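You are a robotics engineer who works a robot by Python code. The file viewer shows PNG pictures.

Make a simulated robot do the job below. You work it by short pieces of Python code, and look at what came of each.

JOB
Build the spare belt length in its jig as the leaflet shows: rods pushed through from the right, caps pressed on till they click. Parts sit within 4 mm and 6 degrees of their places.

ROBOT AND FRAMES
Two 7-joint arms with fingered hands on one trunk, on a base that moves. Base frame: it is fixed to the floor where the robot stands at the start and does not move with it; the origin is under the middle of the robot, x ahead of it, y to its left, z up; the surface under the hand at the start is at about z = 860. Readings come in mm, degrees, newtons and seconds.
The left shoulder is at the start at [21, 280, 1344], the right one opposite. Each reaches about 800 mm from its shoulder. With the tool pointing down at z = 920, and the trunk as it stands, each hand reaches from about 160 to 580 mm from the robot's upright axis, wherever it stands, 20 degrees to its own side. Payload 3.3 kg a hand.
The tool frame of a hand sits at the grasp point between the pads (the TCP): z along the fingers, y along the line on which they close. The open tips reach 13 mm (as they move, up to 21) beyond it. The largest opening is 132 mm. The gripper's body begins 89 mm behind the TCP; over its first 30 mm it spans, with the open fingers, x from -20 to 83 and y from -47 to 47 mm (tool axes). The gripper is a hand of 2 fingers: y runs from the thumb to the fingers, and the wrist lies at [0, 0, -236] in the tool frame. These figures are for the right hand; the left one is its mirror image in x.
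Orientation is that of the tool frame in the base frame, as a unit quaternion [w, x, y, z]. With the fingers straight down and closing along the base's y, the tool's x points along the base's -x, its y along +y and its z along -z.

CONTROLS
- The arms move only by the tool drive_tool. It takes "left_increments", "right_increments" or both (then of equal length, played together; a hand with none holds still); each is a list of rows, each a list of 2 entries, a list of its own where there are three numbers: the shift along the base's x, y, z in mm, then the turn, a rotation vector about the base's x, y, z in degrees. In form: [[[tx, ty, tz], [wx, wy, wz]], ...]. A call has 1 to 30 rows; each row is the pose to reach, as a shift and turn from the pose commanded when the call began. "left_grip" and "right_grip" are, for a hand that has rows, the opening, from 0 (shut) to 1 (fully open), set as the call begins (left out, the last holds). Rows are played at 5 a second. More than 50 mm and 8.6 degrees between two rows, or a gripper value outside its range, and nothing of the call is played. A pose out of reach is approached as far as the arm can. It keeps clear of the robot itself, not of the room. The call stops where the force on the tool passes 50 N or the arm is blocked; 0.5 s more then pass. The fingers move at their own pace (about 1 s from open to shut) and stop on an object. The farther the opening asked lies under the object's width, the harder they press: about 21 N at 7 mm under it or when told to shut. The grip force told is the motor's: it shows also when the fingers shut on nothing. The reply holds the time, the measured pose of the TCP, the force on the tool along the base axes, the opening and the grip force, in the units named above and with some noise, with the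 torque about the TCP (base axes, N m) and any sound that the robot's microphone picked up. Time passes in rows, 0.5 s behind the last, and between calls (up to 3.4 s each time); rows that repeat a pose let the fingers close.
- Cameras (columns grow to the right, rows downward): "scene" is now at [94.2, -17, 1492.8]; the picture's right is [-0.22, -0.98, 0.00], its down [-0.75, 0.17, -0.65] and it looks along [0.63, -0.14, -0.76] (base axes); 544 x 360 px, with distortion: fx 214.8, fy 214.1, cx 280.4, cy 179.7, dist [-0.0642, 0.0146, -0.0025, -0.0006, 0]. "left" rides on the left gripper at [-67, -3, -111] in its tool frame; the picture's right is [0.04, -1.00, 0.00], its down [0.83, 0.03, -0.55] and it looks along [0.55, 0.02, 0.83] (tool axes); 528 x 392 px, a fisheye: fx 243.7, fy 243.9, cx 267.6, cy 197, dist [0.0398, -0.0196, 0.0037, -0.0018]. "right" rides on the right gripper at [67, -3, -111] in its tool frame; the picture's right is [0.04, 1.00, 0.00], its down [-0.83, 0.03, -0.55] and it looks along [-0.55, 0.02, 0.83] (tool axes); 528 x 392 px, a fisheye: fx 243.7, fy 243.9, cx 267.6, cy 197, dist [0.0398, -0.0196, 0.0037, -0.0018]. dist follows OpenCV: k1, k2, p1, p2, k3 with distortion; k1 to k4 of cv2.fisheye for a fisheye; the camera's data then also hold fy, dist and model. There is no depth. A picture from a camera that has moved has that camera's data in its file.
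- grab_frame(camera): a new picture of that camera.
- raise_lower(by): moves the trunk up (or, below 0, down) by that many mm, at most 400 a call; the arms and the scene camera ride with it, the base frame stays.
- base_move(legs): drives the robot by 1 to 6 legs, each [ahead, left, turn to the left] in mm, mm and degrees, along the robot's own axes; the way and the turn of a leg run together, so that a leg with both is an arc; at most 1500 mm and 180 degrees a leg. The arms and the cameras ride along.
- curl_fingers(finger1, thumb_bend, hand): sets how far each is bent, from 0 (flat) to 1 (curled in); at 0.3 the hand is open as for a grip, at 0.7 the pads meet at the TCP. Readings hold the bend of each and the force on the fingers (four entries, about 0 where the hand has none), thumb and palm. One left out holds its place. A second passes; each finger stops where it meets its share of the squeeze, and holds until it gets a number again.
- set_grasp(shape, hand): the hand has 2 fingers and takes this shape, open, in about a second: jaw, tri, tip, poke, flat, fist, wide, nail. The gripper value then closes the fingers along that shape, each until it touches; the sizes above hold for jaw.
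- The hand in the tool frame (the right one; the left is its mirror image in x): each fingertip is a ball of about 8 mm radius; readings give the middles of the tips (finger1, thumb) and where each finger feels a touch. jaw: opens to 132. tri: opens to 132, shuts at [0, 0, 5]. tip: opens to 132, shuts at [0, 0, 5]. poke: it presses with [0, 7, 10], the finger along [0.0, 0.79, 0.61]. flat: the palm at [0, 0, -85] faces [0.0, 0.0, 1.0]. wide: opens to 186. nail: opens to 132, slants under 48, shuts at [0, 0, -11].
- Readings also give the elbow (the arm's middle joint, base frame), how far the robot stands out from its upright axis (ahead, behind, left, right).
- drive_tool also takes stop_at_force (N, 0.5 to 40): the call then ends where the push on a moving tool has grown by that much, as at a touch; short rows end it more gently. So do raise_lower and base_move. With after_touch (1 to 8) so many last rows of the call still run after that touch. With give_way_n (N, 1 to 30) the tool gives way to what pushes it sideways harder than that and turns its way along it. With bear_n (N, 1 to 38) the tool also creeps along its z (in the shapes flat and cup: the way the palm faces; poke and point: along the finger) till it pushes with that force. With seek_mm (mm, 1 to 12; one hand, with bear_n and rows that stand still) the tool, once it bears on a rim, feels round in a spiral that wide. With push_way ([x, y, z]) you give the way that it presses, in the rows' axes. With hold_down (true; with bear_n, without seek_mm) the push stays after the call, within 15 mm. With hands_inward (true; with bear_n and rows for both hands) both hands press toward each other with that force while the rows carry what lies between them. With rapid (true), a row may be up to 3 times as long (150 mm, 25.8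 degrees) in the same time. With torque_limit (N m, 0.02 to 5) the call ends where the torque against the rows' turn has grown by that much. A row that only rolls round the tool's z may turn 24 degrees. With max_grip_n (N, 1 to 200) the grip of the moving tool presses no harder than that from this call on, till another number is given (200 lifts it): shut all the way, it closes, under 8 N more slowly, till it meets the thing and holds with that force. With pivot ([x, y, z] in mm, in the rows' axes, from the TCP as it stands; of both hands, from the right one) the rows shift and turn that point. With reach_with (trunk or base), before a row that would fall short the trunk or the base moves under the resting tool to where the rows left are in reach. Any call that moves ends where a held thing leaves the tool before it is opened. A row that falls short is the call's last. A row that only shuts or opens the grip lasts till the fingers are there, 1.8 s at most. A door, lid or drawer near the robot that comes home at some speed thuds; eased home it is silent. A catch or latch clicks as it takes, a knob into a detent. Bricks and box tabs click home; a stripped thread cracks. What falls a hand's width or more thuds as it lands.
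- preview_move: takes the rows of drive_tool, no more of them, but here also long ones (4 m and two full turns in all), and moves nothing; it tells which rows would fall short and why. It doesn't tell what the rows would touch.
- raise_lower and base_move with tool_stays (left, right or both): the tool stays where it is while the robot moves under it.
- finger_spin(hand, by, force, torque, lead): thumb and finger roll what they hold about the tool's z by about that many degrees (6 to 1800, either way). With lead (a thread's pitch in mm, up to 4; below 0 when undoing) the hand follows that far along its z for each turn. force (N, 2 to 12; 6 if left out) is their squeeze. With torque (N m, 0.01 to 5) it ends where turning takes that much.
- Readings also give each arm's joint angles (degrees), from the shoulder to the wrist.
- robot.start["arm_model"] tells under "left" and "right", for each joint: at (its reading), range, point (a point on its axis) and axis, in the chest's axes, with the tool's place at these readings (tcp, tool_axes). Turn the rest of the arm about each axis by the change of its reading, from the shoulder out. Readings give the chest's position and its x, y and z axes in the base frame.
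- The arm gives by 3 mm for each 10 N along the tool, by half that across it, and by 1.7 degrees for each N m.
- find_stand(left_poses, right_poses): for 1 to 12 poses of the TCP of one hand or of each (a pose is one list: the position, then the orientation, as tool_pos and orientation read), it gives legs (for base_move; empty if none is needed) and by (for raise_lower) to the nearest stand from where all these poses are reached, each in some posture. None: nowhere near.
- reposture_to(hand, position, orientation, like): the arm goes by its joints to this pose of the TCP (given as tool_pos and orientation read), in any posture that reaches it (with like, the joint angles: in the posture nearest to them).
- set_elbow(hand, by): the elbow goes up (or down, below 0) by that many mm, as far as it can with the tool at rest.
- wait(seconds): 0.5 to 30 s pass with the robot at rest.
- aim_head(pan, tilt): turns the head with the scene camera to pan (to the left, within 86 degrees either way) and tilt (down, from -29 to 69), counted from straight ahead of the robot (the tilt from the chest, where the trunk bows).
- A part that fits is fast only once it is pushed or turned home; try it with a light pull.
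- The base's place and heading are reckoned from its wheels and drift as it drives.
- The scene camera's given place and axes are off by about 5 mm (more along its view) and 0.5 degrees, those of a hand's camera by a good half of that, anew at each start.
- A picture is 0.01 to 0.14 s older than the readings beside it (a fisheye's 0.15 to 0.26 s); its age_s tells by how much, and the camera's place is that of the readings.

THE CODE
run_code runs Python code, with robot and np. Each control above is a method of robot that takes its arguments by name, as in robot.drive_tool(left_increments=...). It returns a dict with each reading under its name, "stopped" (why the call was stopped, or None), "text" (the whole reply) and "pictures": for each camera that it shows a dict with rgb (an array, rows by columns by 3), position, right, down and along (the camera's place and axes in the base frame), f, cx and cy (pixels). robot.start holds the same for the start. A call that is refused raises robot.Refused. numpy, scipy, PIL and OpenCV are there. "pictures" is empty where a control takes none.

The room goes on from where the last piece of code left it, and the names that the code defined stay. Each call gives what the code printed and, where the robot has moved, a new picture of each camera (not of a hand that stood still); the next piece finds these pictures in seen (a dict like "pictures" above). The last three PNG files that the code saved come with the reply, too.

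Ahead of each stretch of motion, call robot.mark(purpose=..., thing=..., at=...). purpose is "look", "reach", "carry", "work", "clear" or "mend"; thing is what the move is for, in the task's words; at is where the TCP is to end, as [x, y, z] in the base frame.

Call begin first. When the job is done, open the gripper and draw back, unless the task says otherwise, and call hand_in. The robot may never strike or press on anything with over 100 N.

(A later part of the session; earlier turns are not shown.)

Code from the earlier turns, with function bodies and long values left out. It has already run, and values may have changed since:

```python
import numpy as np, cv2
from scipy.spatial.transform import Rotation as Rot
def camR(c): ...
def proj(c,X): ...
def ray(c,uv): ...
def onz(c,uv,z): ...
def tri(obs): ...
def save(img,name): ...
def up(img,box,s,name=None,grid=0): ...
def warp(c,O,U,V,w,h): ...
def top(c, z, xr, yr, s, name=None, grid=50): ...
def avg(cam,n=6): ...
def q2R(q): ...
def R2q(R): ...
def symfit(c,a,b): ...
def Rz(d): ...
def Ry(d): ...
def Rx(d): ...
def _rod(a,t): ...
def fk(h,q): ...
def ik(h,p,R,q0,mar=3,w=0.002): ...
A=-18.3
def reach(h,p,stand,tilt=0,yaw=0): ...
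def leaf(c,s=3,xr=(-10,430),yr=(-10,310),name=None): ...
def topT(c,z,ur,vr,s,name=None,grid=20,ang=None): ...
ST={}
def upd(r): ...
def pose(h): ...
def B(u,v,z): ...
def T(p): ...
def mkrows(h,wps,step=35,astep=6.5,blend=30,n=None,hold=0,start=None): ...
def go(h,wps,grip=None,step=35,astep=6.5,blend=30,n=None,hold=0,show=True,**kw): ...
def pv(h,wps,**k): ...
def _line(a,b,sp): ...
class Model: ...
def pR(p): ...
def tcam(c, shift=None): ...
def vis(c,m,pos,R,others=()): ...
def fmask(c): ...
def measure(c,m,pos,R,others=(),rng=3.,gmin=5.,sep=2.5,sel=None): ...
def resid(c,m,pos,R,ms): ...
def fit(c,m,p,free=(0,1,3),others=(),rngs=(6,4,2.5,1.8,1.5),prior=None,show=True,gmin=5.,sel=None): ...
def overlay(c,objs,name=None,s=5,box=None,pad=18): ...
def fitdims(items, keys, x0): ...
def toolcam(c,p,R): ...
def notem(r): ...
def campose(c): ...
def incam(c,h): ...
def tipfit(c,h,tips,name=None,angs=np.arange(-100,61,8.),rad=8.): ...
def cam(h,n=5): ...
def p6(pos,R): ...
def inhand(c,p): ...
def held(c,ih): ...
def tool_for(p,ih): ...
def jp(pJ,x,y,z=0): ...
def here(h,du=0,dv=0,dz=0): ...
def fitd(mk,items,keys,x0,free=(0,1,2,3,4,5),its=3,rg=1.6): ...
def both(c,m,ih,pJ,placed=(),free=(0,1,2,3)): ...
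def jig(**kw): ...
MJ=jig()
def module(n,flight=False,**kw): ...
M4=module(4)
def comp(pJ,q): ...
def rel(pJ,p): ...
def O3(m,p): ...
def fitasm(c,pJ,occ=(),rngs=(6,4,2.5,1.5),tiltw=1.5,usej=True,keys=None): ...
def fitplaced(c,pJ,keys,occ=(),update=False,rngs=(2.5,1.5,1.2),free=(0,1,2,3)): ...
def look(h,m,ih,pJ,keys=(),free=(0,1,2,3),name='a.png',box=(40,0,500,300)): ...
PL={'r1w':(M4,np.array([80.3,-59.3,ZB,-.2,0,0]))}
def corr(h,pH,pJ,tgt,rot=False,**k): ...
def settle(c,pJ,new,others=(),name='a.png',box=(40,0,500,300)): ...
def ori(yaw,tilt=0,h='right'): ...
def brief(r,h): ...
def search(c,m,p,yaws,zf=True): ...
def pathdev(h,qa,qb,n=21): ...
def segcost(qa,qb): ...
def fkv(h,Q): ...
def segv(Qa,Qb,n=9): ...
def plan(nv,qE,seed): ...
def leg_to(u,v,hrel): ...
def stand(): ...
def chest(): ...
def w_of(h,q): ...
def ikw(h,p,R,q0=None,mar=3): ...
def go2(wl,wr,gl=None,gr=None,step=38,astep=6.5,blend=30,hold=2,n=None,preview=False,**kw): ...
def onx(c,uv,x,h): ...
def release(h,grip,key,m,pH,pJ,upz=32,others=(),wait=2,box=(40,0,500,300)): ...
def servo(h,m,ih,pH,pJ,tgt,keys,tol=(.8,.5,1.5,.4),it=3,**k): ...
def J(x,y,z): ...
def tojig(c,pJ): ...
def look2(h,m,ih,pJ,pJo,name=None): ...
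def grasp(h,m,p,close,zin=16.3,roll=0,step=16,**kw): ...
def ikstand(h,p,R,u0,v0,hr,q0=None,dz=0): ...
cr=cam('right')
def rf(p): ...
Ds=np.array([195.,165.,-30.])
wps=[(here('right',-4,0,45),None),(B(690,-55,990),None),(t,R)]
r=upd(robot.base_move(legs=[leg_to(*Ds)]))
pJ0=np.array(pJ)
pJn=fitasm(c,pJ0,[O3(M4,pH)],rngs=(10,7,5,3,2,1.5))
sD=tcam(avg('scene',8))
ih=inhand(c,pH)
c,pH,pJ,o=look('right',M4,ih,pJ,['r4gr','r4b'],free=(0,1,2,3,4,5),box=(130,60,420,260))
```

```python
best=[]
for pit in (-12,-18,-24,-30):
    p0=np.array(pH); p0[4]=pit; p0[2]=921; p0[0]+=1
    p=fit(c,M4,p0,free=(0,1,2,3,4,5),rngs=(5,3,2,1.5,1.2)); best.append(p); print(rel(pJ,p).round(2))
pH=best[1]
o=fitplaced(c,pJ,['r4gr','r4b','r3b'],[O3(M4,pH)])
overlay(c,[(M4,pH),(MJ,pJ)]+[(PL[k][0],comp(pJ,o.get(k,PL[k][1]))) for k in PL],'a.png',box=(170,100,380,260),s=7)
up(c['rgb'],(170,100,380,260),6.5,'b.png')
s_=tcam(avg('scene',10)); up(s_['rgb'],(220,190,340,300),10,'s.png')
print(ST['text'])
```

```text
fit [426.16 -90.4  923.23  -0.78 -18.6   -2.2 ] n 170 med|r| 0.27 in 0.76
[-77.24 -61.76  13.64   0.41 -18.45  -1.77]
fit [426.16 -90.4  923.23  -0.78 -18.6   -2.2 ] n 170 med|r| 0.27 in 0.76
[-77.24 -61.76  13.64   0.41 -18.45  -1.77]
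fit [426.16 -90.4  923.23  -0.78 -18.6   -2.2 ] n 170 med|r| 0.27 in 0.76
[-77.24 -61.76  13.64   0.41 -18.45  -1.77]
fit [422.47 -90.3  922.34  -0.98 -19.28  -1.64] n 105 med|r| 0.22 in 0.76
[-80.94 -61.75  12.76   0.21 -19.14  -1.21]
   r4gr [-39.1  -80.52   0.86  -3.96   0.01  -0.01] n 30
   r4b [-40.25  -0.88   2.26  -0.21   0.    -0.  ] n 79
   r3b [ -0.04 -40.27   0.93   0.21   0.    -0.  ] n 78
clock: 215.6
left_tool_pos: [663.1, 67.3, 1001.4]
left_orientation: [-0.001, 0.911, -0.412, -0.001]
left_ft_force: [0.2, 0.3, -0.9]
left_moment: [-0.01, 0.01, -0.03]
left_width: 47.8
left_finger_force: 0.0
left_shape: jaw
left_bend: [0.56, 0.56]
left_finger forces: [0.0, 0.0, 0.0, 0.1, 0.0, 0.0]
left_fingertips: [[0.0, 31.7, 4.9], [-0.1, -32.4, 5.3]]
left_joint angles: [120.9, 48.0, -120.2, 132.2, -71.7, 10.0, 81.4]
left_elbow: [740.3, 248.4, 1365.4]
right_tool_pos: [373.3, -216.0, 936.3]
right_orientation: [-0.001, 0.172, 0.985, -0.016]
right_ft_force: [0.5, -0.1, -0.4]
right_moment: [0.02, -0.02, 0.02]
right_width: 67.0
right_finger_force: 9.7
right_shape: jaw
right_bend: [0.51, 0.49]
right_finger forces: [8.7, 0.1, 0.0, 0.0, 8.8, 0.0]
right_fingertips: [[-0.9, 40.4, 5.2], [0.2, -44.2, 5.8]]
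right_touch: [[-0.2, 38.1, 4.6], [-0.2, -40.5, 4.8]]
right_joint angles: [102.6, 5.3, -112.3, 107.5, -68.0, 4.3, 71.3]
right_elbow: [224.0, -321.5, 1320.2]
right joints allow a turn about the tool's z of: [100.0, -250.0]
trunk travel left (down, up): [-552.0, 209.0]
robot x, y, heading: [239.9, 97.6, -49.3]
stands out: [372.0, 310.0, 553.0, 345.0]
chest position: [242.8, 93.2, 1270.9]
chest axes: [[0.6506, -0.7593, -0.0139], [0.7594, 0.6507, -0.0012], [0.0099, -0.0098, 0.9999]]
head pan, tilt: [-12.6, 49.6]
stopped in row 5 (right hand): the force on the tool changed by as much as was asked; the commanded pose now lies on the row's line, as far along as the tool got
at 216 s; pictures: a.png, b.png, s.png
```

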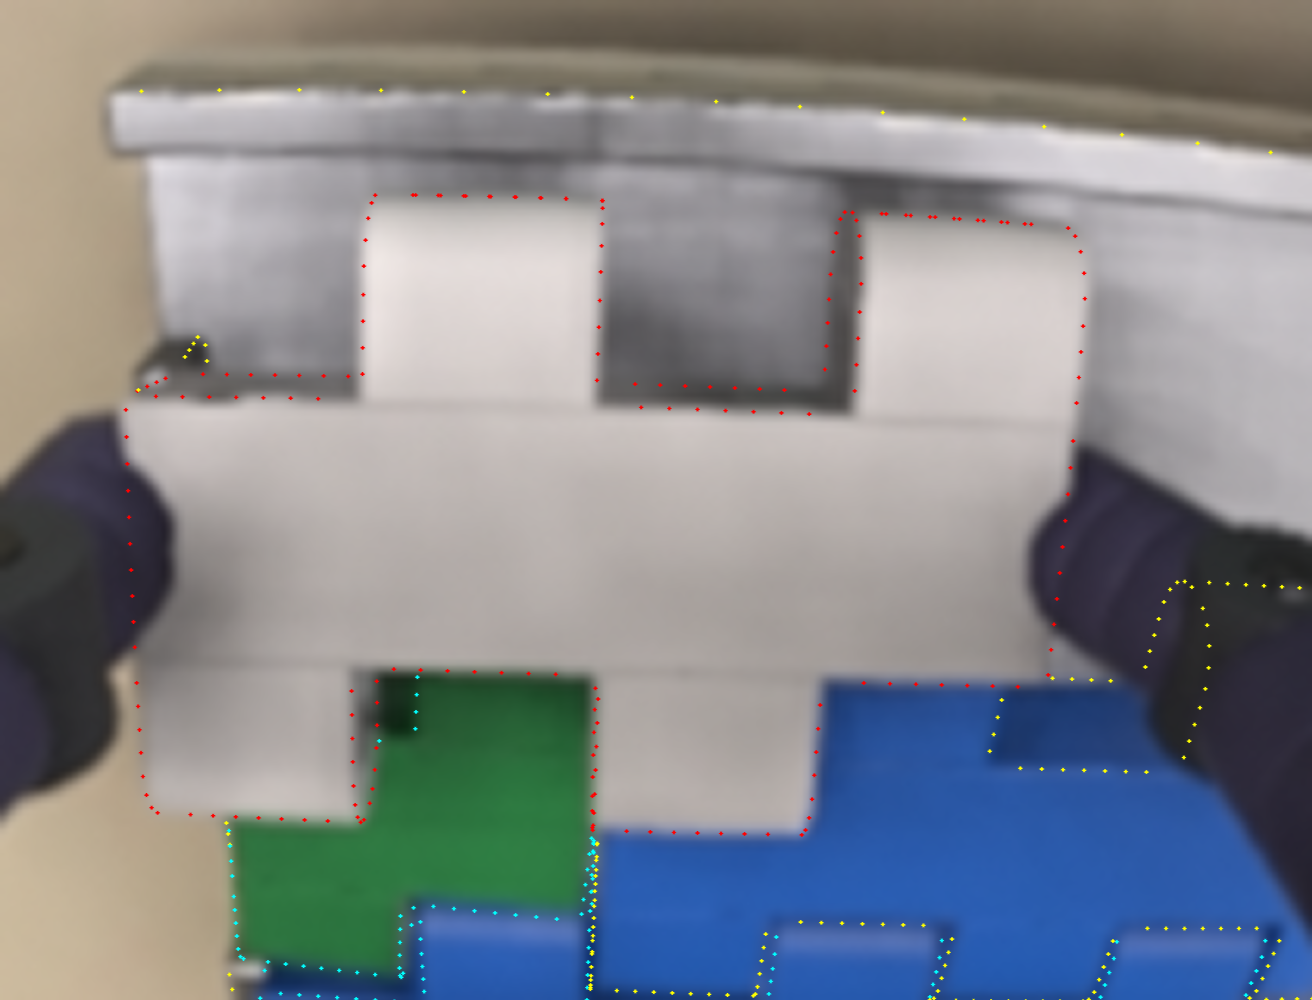

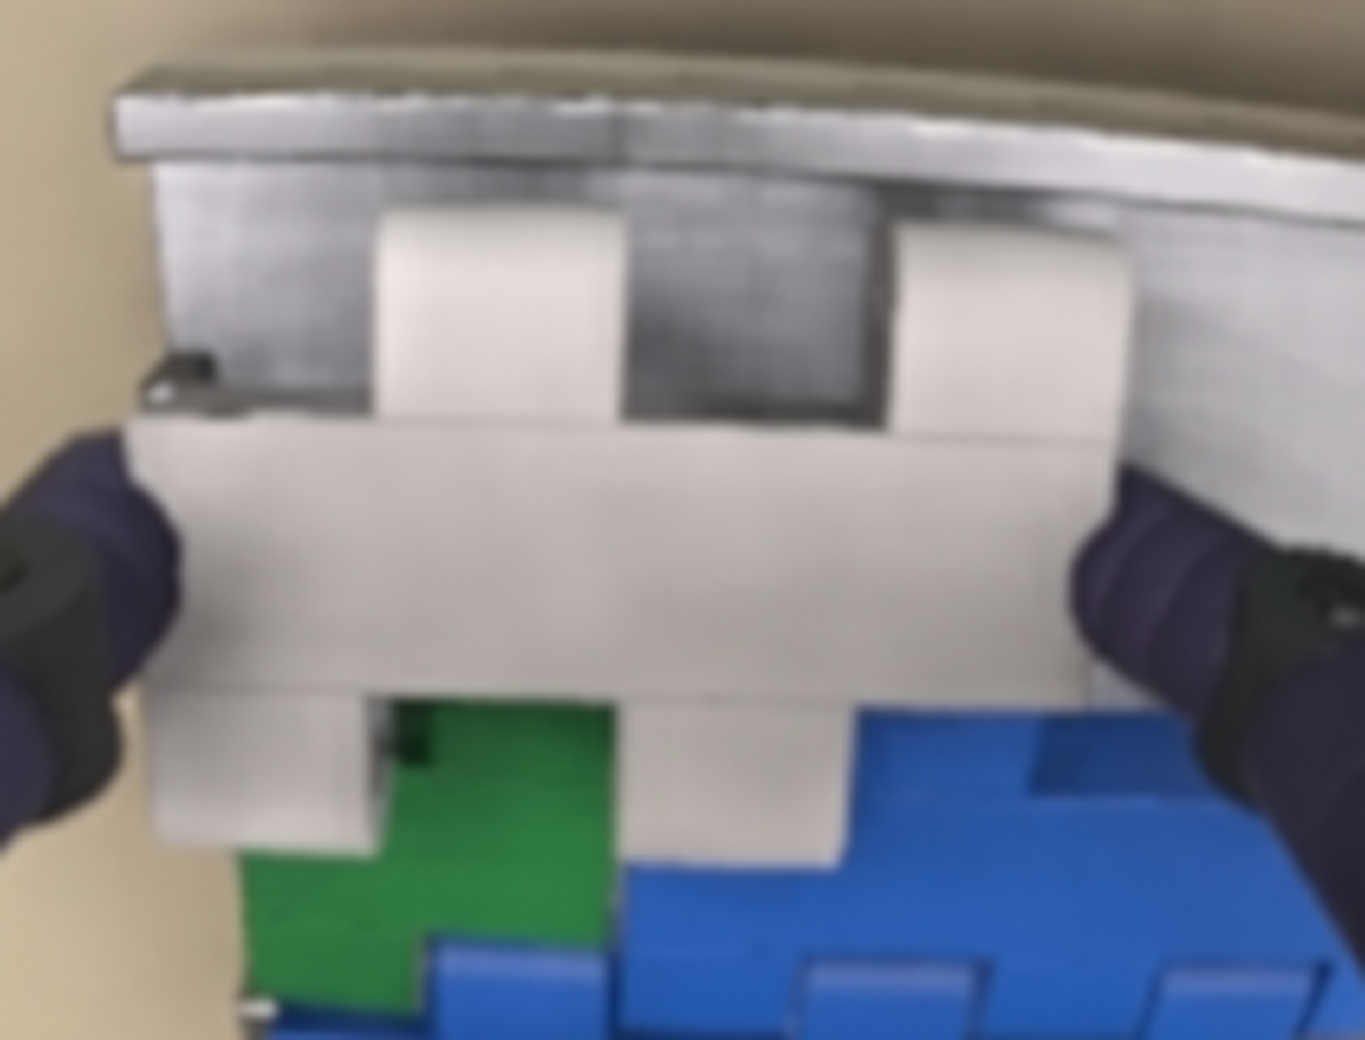

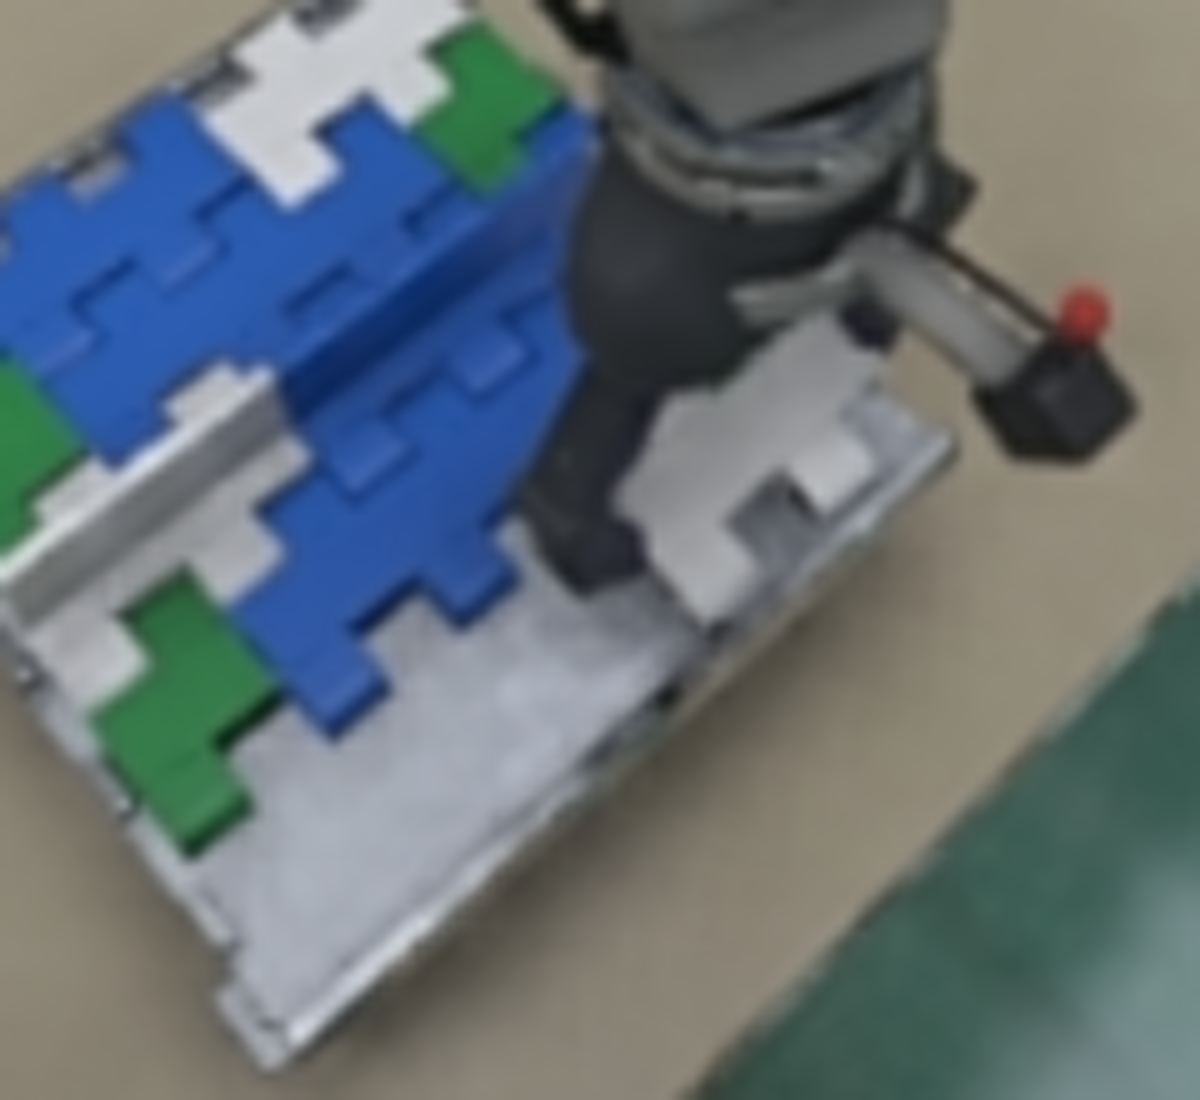

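```python
def jrect(c,pJ,z,xr,yr,s,grid=10):
    R=pR(pJ); O=np.array(pJ[:3])+R@np.array([xr[1],yr[1],z]); 
    im=warp(c,O,R@np.array([0,-1/s,0]),R@np.array([-1/s,0,0]),int((yr[1]-yr[0])*s),int((xr[1]-xr[0])*s)).copy()
    for x in np.arange(np.ceil(xr[0]/grid)*grid,xr[1],grid):
        v=int(round((xr[1]-x)*s)); cv2.putText(im,str(int(x)),(2,v+4),0,.4,(255,0,255),1)
        for y in np.arange(np.ceil(yr[0]/grid)*grid,yr[1],grid):
            cv2.drawMarker(im,(int(round((yr[1]-y)*s)),v),(255,0,255),cv2.MARKER_CROSS,7,1)
    for y in np.arange(np.ceil(yr[0]/grid)*grid,yr[1],grid): cv2.putText(im,str(int(y)),(int(round((yr[1]-y)*s))-12,12),0,.4,(255,0,255),1)
    return im
pJc=fitasm(cr,np.array([506.6,-29,908.9,-1,0,0.]))
fitplaced(cr,pJc,['r4gr','r4b','r3b','r4gl'])
cN=cam('right',12); pJ=fitasm(cN,pJ,[O3(M4,pH)])
a=jrect(cr,pJc,17,(-75,-5),(-110,-10),12); b=jrect(cN,pJ,17,(-75,-5),(-110,-10),12)
save(a,'a.png'); save(b,'b.png')
```

```text
asm [506.62 -29.01 908.86  -1.    -0.41  -0.41] n 828 med 0.2
   r4gr [-40.78 -80.55   0.99  -2.57   0.    -0.  ] n 62
   r4b [-39.61  -0.41   1.13  -0.05  -0.     0.  ] n 170
   r3b [  0.18 -40.53   0.98   0.36  -0.     0.  ] n 49
   r4gl [-40.1   79.71   0.83  -1.82   0.01  -0.01] n 65
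asm [504.85 -30.53 909.35  -1.34  -0.15  -0.41] n 525 med 0.22
at 216 s; pictures: a.png, b.png
```

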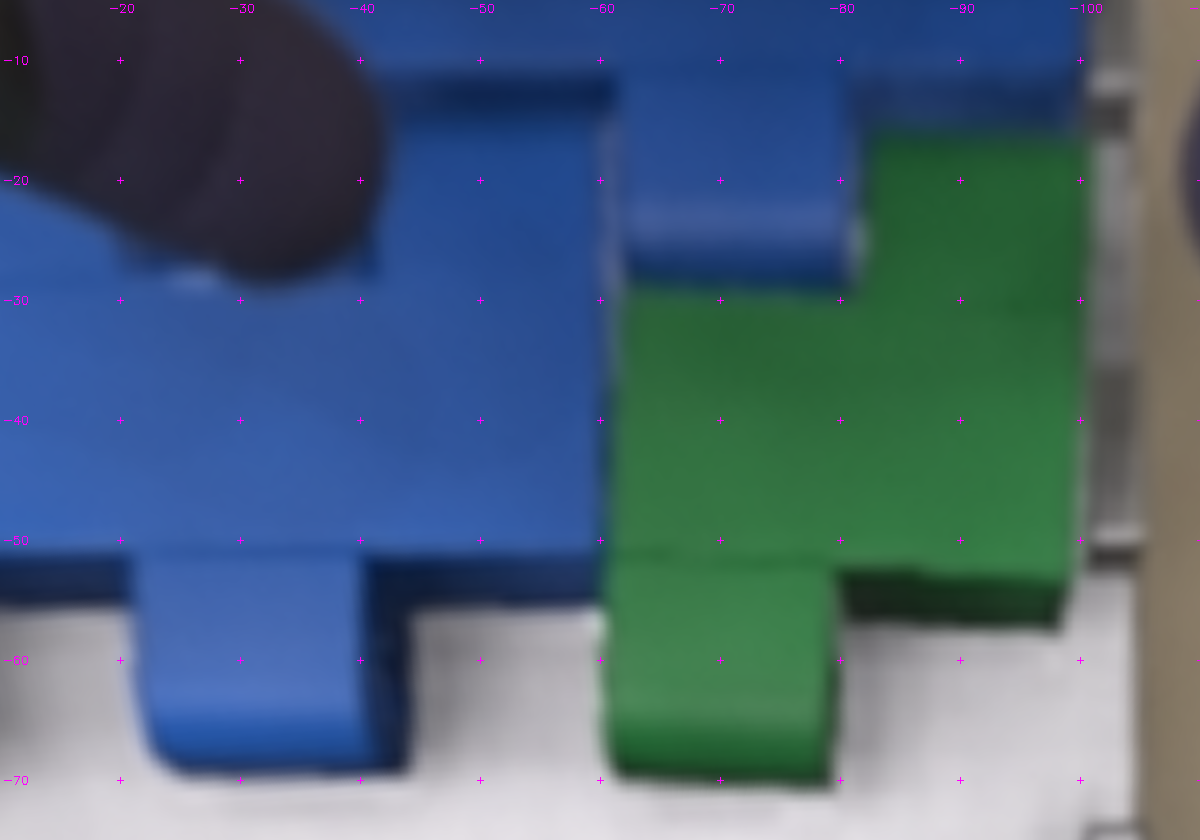

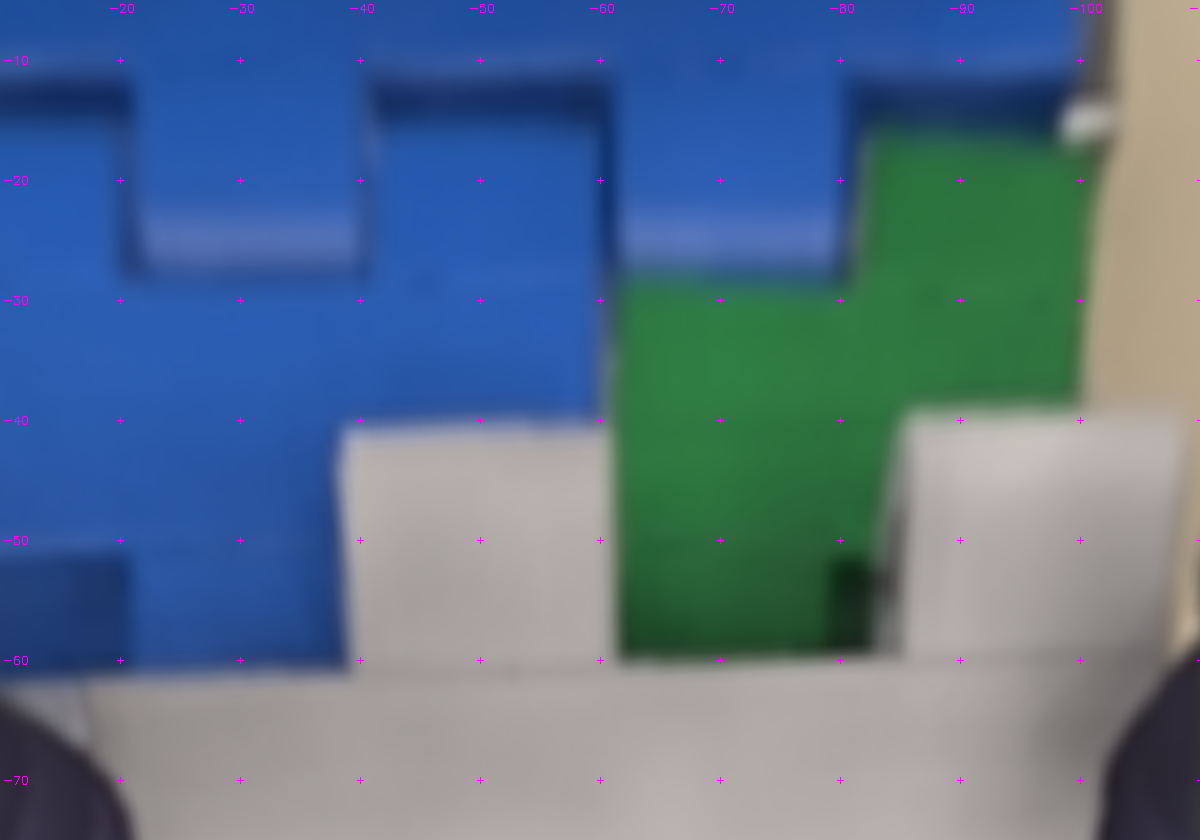

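```python
def mvto(h,c,pH,pT,**k):
    # move so that the held part (pose pH, seen in picture c) comes to pose pT (table frame)
    Q=pR(pT)@pR(pH).T
    t=np.array(pT[:3])+Q@(c['tp']-np.array(pH[:3])); R=Q@c['tR']
    print('cmd',(t-c['tp']).round(2),'rot',np.degrees(Rot.from_matrix(Q).as_rotvec()).round(2))
    k.setdefault('hold',3)
    return go(h,[(Rz(A)@t,Rz(A)@R)],**k)
PL['r4gr']=(PL['r4gr'][0],np.array([-40.0,-80.5,1,-3.3,0,0]))
robot.mark(purpose='mend',thing='flat white belt module',at=[float(x) for x in here('right',-1,2,5)])
pH=fit(cN,M4,pH,free=(0,1,2,3,4,5),rngs=(2,1.5,1.2)); print(rel(pJ,pH).round(2)); ih=inhand(cN,pH)
mvto('right',cN,pH,comp(pJ,[-80.6,-59.6,19.0,0,0,0]),n=5)
c,pH,pJ,o=look('right',M4,ih,pJ,['r4gr','r4b'],free=(0,1,2,3,4,5),box=(130,60,420,260))
```

```text
fit [426.13 -90.4  923.25  -0.8  -18.51  -2.16] n 171 med|r| 0.28 in 0.74
[-77.26 -61.78  13.66   0.4  -18.36  -1.73]
cmd [1.02 1.82 5.96] rot [ 2.08 18.32 -0.25]
right uvz [422.2 -86.3 942.3] ypr [-1.3 18.2 -0.2] F [-0.1 -0.2 -0.5] M [-0.02  0.03 -0.04] w 67.7 gf 6.2 tips [[-0.9, 40.4, 5.2], [0.2, -44.2, 5.8]] q [103.9, -7.4, -121.1, 80.6, -70.5, 33.1, 54.6]
   stopped: None ['clock: 217.3']
fit [421.28 -88.29 928.87  -0.99   0.76  -1.03] n 165 med|r| 0.2 in 0.75
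asm [504.35 -30.42 909.14  -1.2   -0.34  -0.21] n 533 med 0.21
held [-81.72 -59.67  19.99   0.21   1.1   -0.81] inhand [-3.32 -1.97 13.06]
   r4gr [-40.46 -80.41   1.48  -3.9    0.    -0.  ] n 30
   r4b [-39.85  -0.32   1.43  -0.42   0.    -0.  ] n 80
at 217 s; pictures: scene, right, a.png
```

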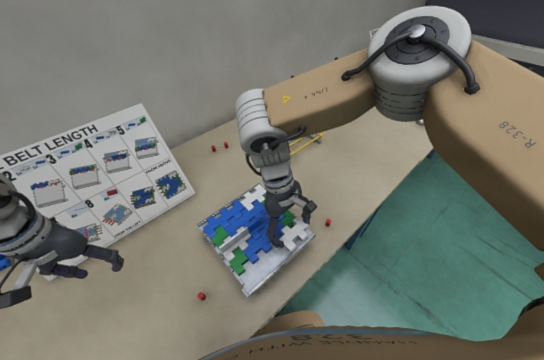

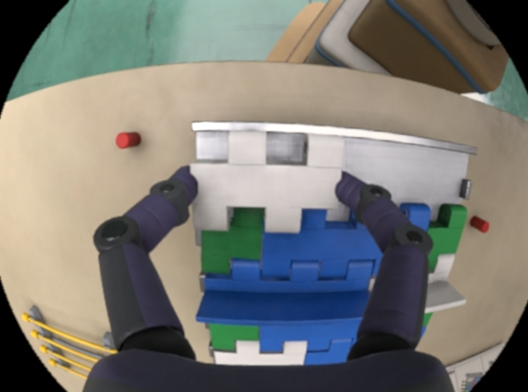

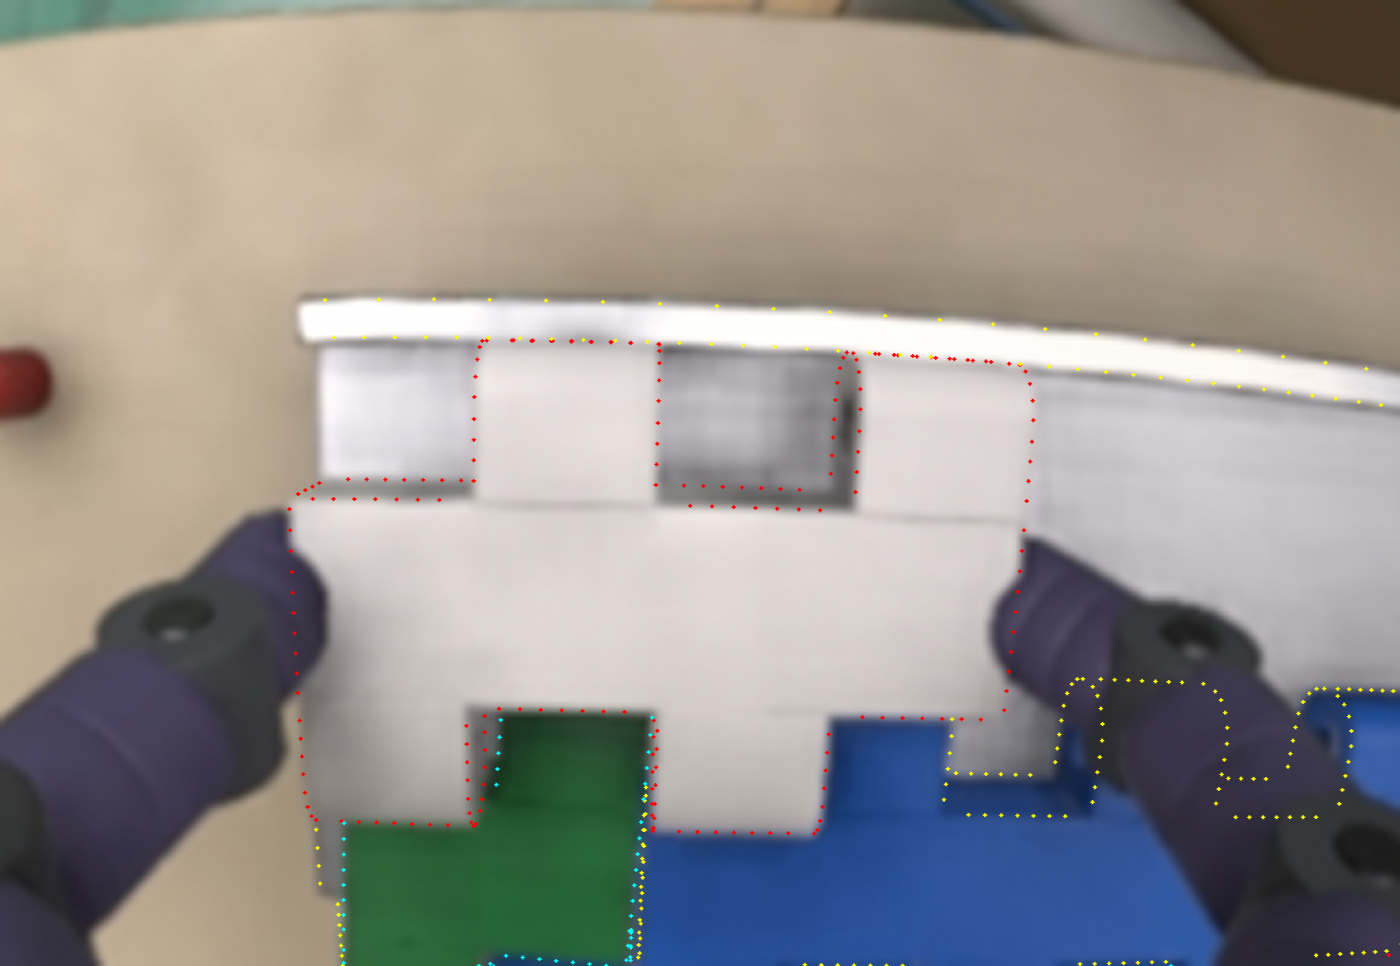

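```python
ih=inhand(c,pH)
robot.mark(purpose='carry',thing='flat white belt module',at=[float(x) for x in here('right',0.7,0,-8)])
corr('right',pH,pJ,[-81.0,-59.6,12.0,0],rot=False,n=4,hold=3,stop_at_force=3)
c,pH,pJ,o=look('right',M4,ih,pJ,['r4gr','r4b'],free=(0,1,2,3,4,5),box=(130,60,420,260))
print(ST.get('right_mean force'))
```

```text
cmd [ 0.76  0.03 -7.99] dyaw 0
right uvz [423.8 -85.8 932.7] ypr [-1.5 18.2 -0.4] F [ 0.2 -0.1 -0.1] M [-0.01 -0.03  0.  ] w 67.9 gf 5.7 tips [[-0.9, 40.4, 5.2], [0.2, -44.2, 5.8]] q [102.6, -7.9, -121.9, 79.4, -70.0, 32.4, 54.3]
   stopped: None ['clock: 219.2']
fit [422.27 -88.48 919.64  -0.69  -1.52  -0.53] n 93 med|r| 0.3 in 0.62
asm [504.74 -30.3  908.37  -1.3   -0.22  -0.32] n 541 med 0.22
held [-81.09 -60.1   11.24   0.6   -1.3   -0.2 ] inhand [-2.71 -2.66 12.87]
   r4gr [-40.59 -80.18   1.54  -3.51   0.    -0.  ] n 34
   r4b [-39.95  -0.45   1.61  -0.5    0.    -0.  ] n 78
[0.18, -0.14, -0.07]
at 219 s; pictures: scene, right, a.png
```

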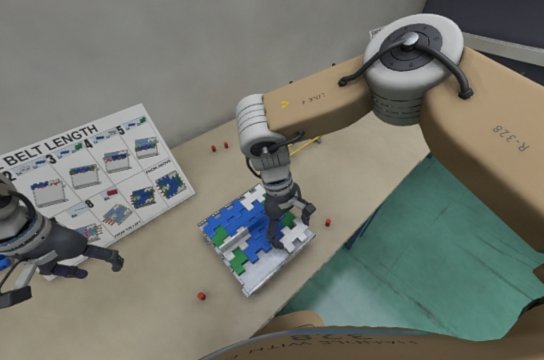

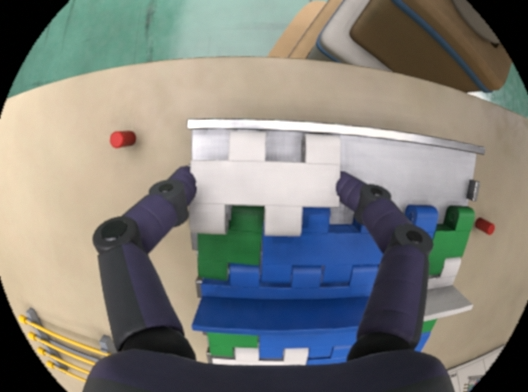

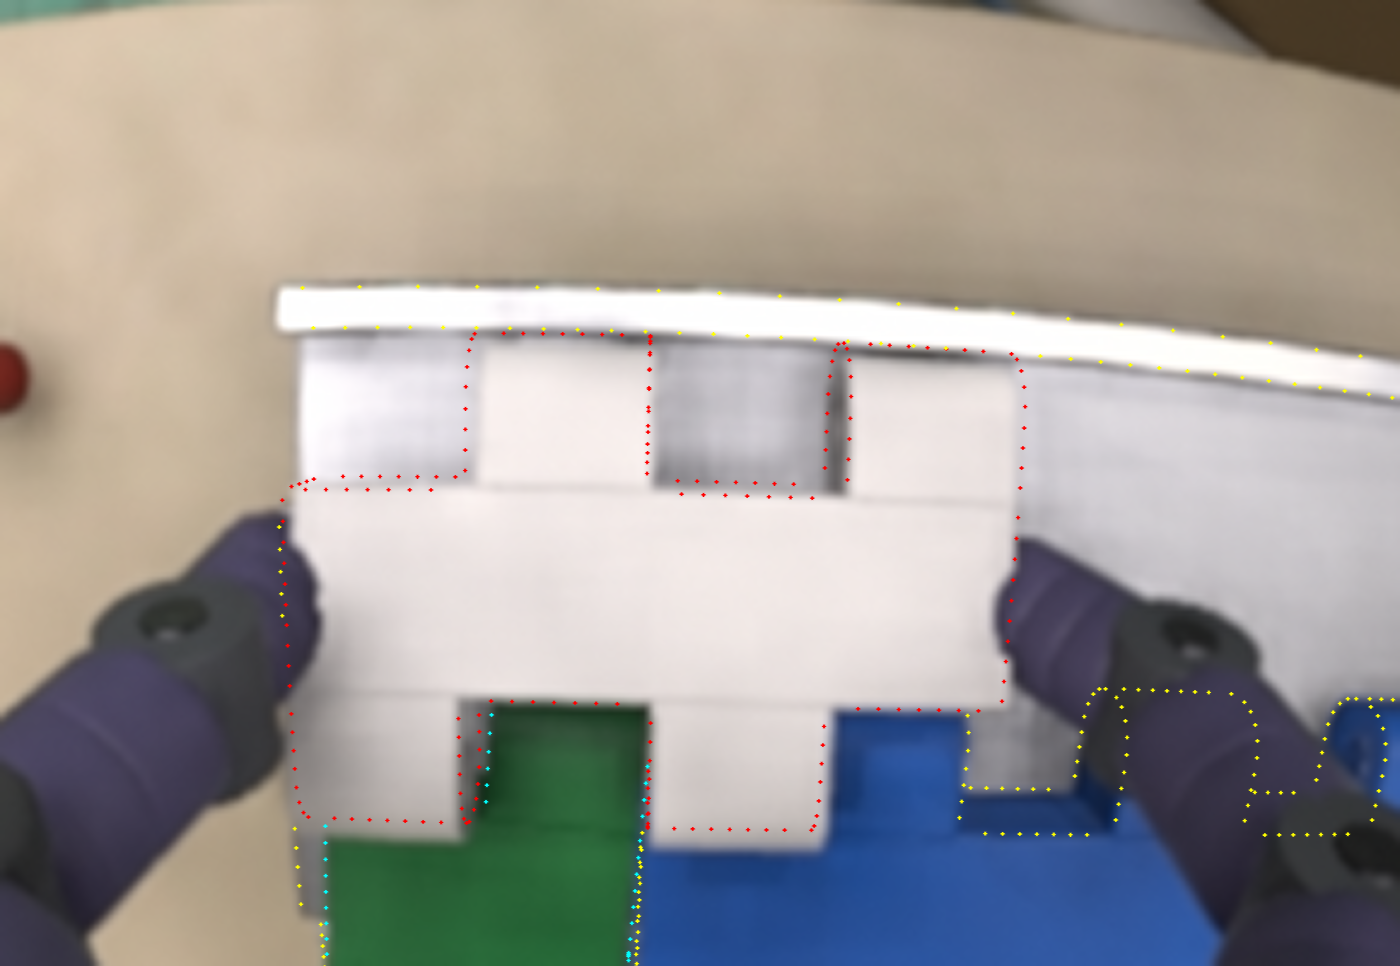

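```python
c=cam('right',12)
for pit in (-10,-16,-22):
    p0=np.array(pH); p0[4]=pit; p0[0]+=2
    p=fit(c,M4,p0,free=(0,1,2,3,4,5),rngs=(4,3,2,1.5,1.2),gmin=3); print(rel(pJ,p).round(2))
    if pit==-16: pH=p
pJ=fitasm(c,pJ,[O3(M4,pH)]); print(rel(pJ,pH).round(2))
o=fitplaced(c,pJ,['r4gr','r4b','r3b'],[O3(M4,pH)])
overlay(c,[(M4,pH),(MJ,pJ)]+[(PL[k][0],comp(pJ,o.get(k,PL[k][1]))) for k in PL],'a.png',box=(170,110,380,290),s=7)
save(jrect(c,pJ,17,(-85,-5),(-110,-10),12),'b.png'); print(((c['position']-pJ[:3])@pR(pJ)).round(1))
```

```text
fit [425.01 -88.19 920.19  -0.77 -13.02  -0.85] n 138 med|r| 0.24 in 0.77
[-78.36 -59.75  11.79   0.45 -12.8   -0.52]
fit [425.01 -88.19 920.19  -0.77 -13.02  -0.85] n 138 med|r| 0.24 in 0.77
[-78.36 -59.75  11.79   0.45 -12.8   -0.52]
fit [425.01 -88.19 920.19  -0.77 -13.02  -0.85] n 138 med|r| 0.24 in 0.77
[-78.36 -59.75  11.79   0.45 -12.8   -0.52]
asm [504.74 -30.3  908.38  -1.31  -0.22  -0.33] n 545 med 0.22
[-78.34 -59.76  11.77   0.46 -12.8   -0.51]
   r4gr [-40.44 -80.25   1.36  -3.32   0.    -0.  ] n 30
   r4b [-39.91  -0.43   1.54  -0.46   0.    -0.  ] n 78
   r3b [  0.28 -40.36   0.89   0.19   0.    -0.  ] n 84
[-107.7  -60.6  149. ]
at 219 s; pictures: a.png, b.png
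```

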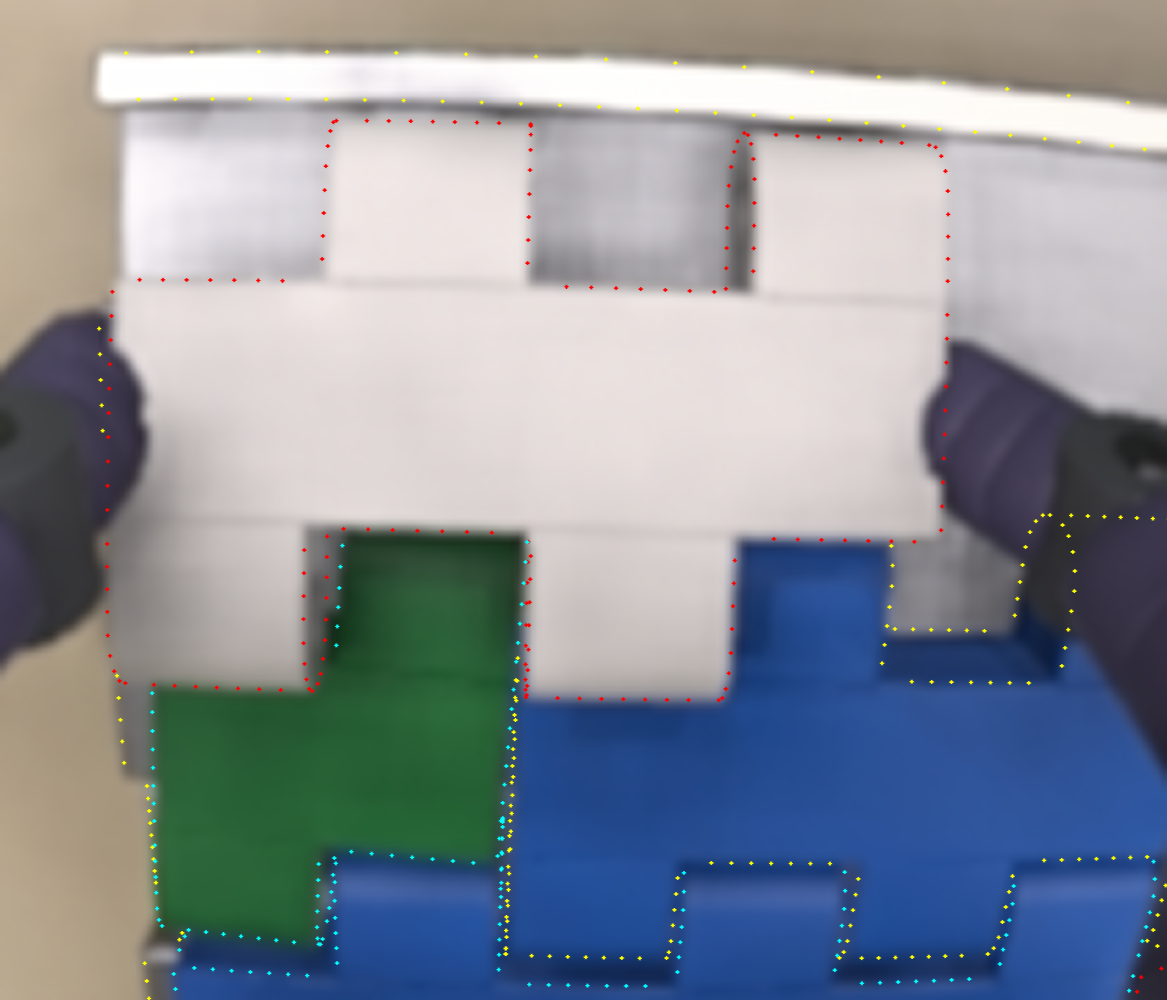

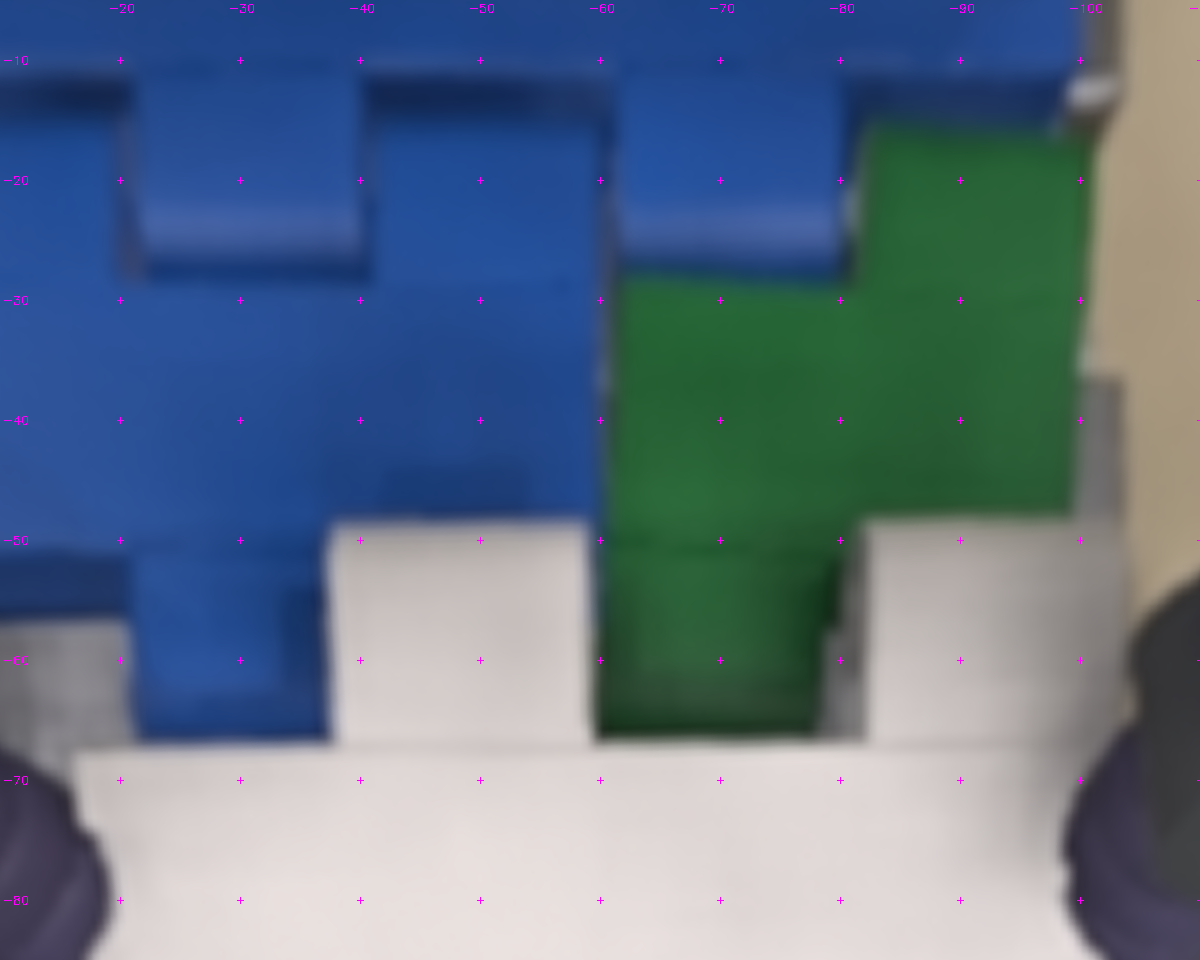

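```python
ih=inhand(c,pH)
robot.mark(purpose='mend',thing='flat white belt module',at=[float(x) for x in here('right',0,1,-3)])
p0,R0_=pose('right'); ctr=Rz(A)@(np.array(pH[:3])-c['tp'])+p0
Q=Rz(A)@Rx(-4)@Rz(-A); pr=ctr+Q@(p0-ctr)
print(T(pr-p0))
wps=[(pr+B(0,-1.2,-0.6),Q@R0_),(pr+B(0,-0.6,-2.0),None),(pr+B(0,0.8,-2.8),None)]
rows=[]
for w,n in zip(wps,(3,2,4)):
    a=np.array(rows[-1]) if rows else np.zeros((2,3))
    b=np.array([w[0]-p0,np.degrees(Rot.from_matrix(Q).as_rotvec())])
    rows+=[(a+(b-a)*(i+1)/n).tolist() for i in range(n)]
rows+=[rows[-1]]*2
r=upd(robot.drive_tool(right_increments=rows,stop_at_force=7)); brief(r,'right')
c=cam('right',10)
res=[]
for pit in (-8,-14,-20):
    p0=held(c,ih); p0[4]=pit
    p=fit(c,M4,p0,free=(0,1,2,3,4,5),rngs=(4,3,2,1.5,1.2),gmin=3); res.append(p)
pH=res[1]; pJ=fitasm(c,pJ,[O3(M4,pH)]); print([rel(pJ,p).round(2) for p in res])
o=fitplaced(c,pJ,['r4gr','r4b','r3b'],[O3(M4,pH)])
overlay(c,[(M4,pH),(MJ,pJ)]+[(PL[k][0],comp(pJ,o.get(k,PL[k][1]))) for k in PL],'a.png',box=(170,110,380,290),s=6)
```

```text
[-0.          0.86648773 -0.19851903]
right uvz [422.8 -85.5 930. ] ypr [-2.7 17.7 -4.4] F [ 0.4 -0.2  0.2] M [-0.02  0.02  0.02] w 68.1 gf 6.9 tips [[-0.9, 40.4, 5.2], [0.1, -44.6, 5.3]] q [102.6, -10.8, -122.3, 79.1, -71.6, 31.0, 56.7]
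   stopped: None ['clock: 221.9']
fit [423.97 -88.56 917.31  -0.16 -11.49  -4.55] n 149 med|r| 0.19 in 0.79
fit [423.97 -88.56 917.31  -0.16 -11.49  -4.55] n 149 med|r| 0.19 in 0.79
fit [423.97 -88.56 917.31  -0.16 -11.49  -4.55] n 149 med|r| 0.19 in 0.79
asm [504.34 -30.92 908.27  -1.28  -0.28  -0.26] n 522 med 0.23
[array([-79.01, -59.46,   9.17,   1.07, -11.21,  -4.28]), array([-79.01, -59.46,   9.17,   1.07, -11.21,  -4.28]), array([-79.01, -59.46,   9.17,   1.07, -11.21,  -4.28])]
   r4gr [-39.75 -80.41   1.17  -1.64  -0.01   0.01] n 32
   r4b [-39.55   0.4    1.33  -0.19   0.    -0.  ] n 103
   r3b [  0.01 -40.34   1.14   0.3    0.    -0.  ] n 77
at 222 s; pictures: scene, right, a.png
```

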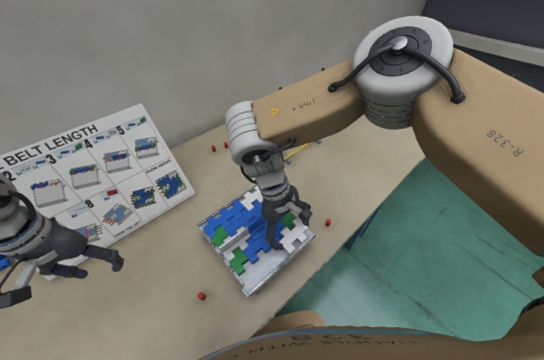

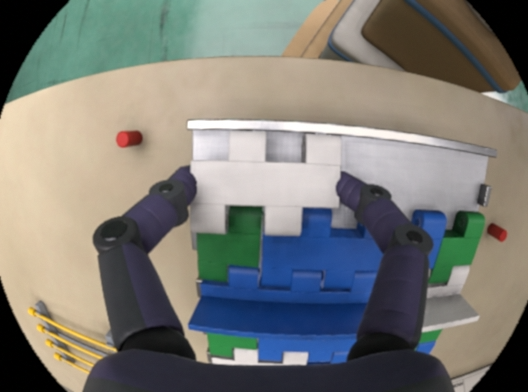

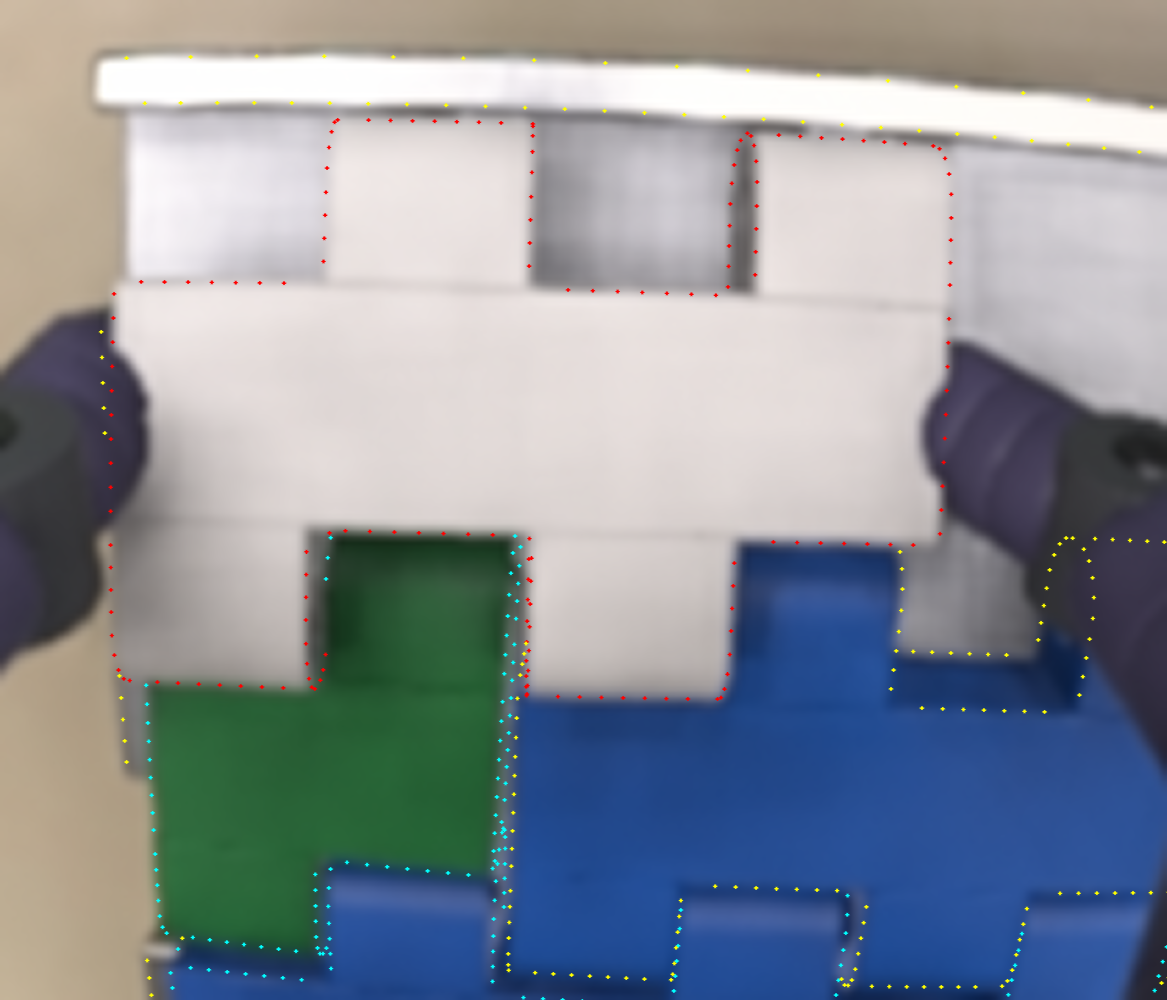

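```python
PL['r4gr']=(PL['r4gr'][0],np.array([-39.9,-80.45,1,-1.7,0,0])); PL['r4b']=(PL['r4b'][0],np.array([-39.6,0.35,1,-0.2,0,0]))
out=release('right',0.66,'r5w',M4,pH,pJ,upz=30,others=['r4gr','r4b'],box=(130,60,420,290))
print(PL['r5w'][1])
```

```text
right uvz [424.2 -84.5 961.1] ypr [-2.7 17.7 -4.4] F [ 0.3  0.2 -0.3] M [ 0.03  0.02 -0.01] w 87.3 gf 0.0 tips [[-0.1, 51.2, 5.1], [0.1, -52.0, 5.5]] q [107.8, -10.2, -121.4, 82.0, -71.7, 34.8, 57.8]
   stopped: None ['clock: 224.3']
asm [506.06 -30.03 909.43  -1.34  -0.52  -0.21] n 702 med 0.21
   r5w [-80.47 -59.16   0.34  -0.2    0.    -0.01] n 85
   r4gr [-39.66 -80.54   1.16  -1.07  -0.     0.01] n 43
   r4b [-39.36   0.56   0.9   -0.13  -0.     0.  ] n 103
[-80.46961239 -59.15557351   1.          -0.19530146   0.           0.        ]
at 224 s; pictures: scene, right, a.png
```

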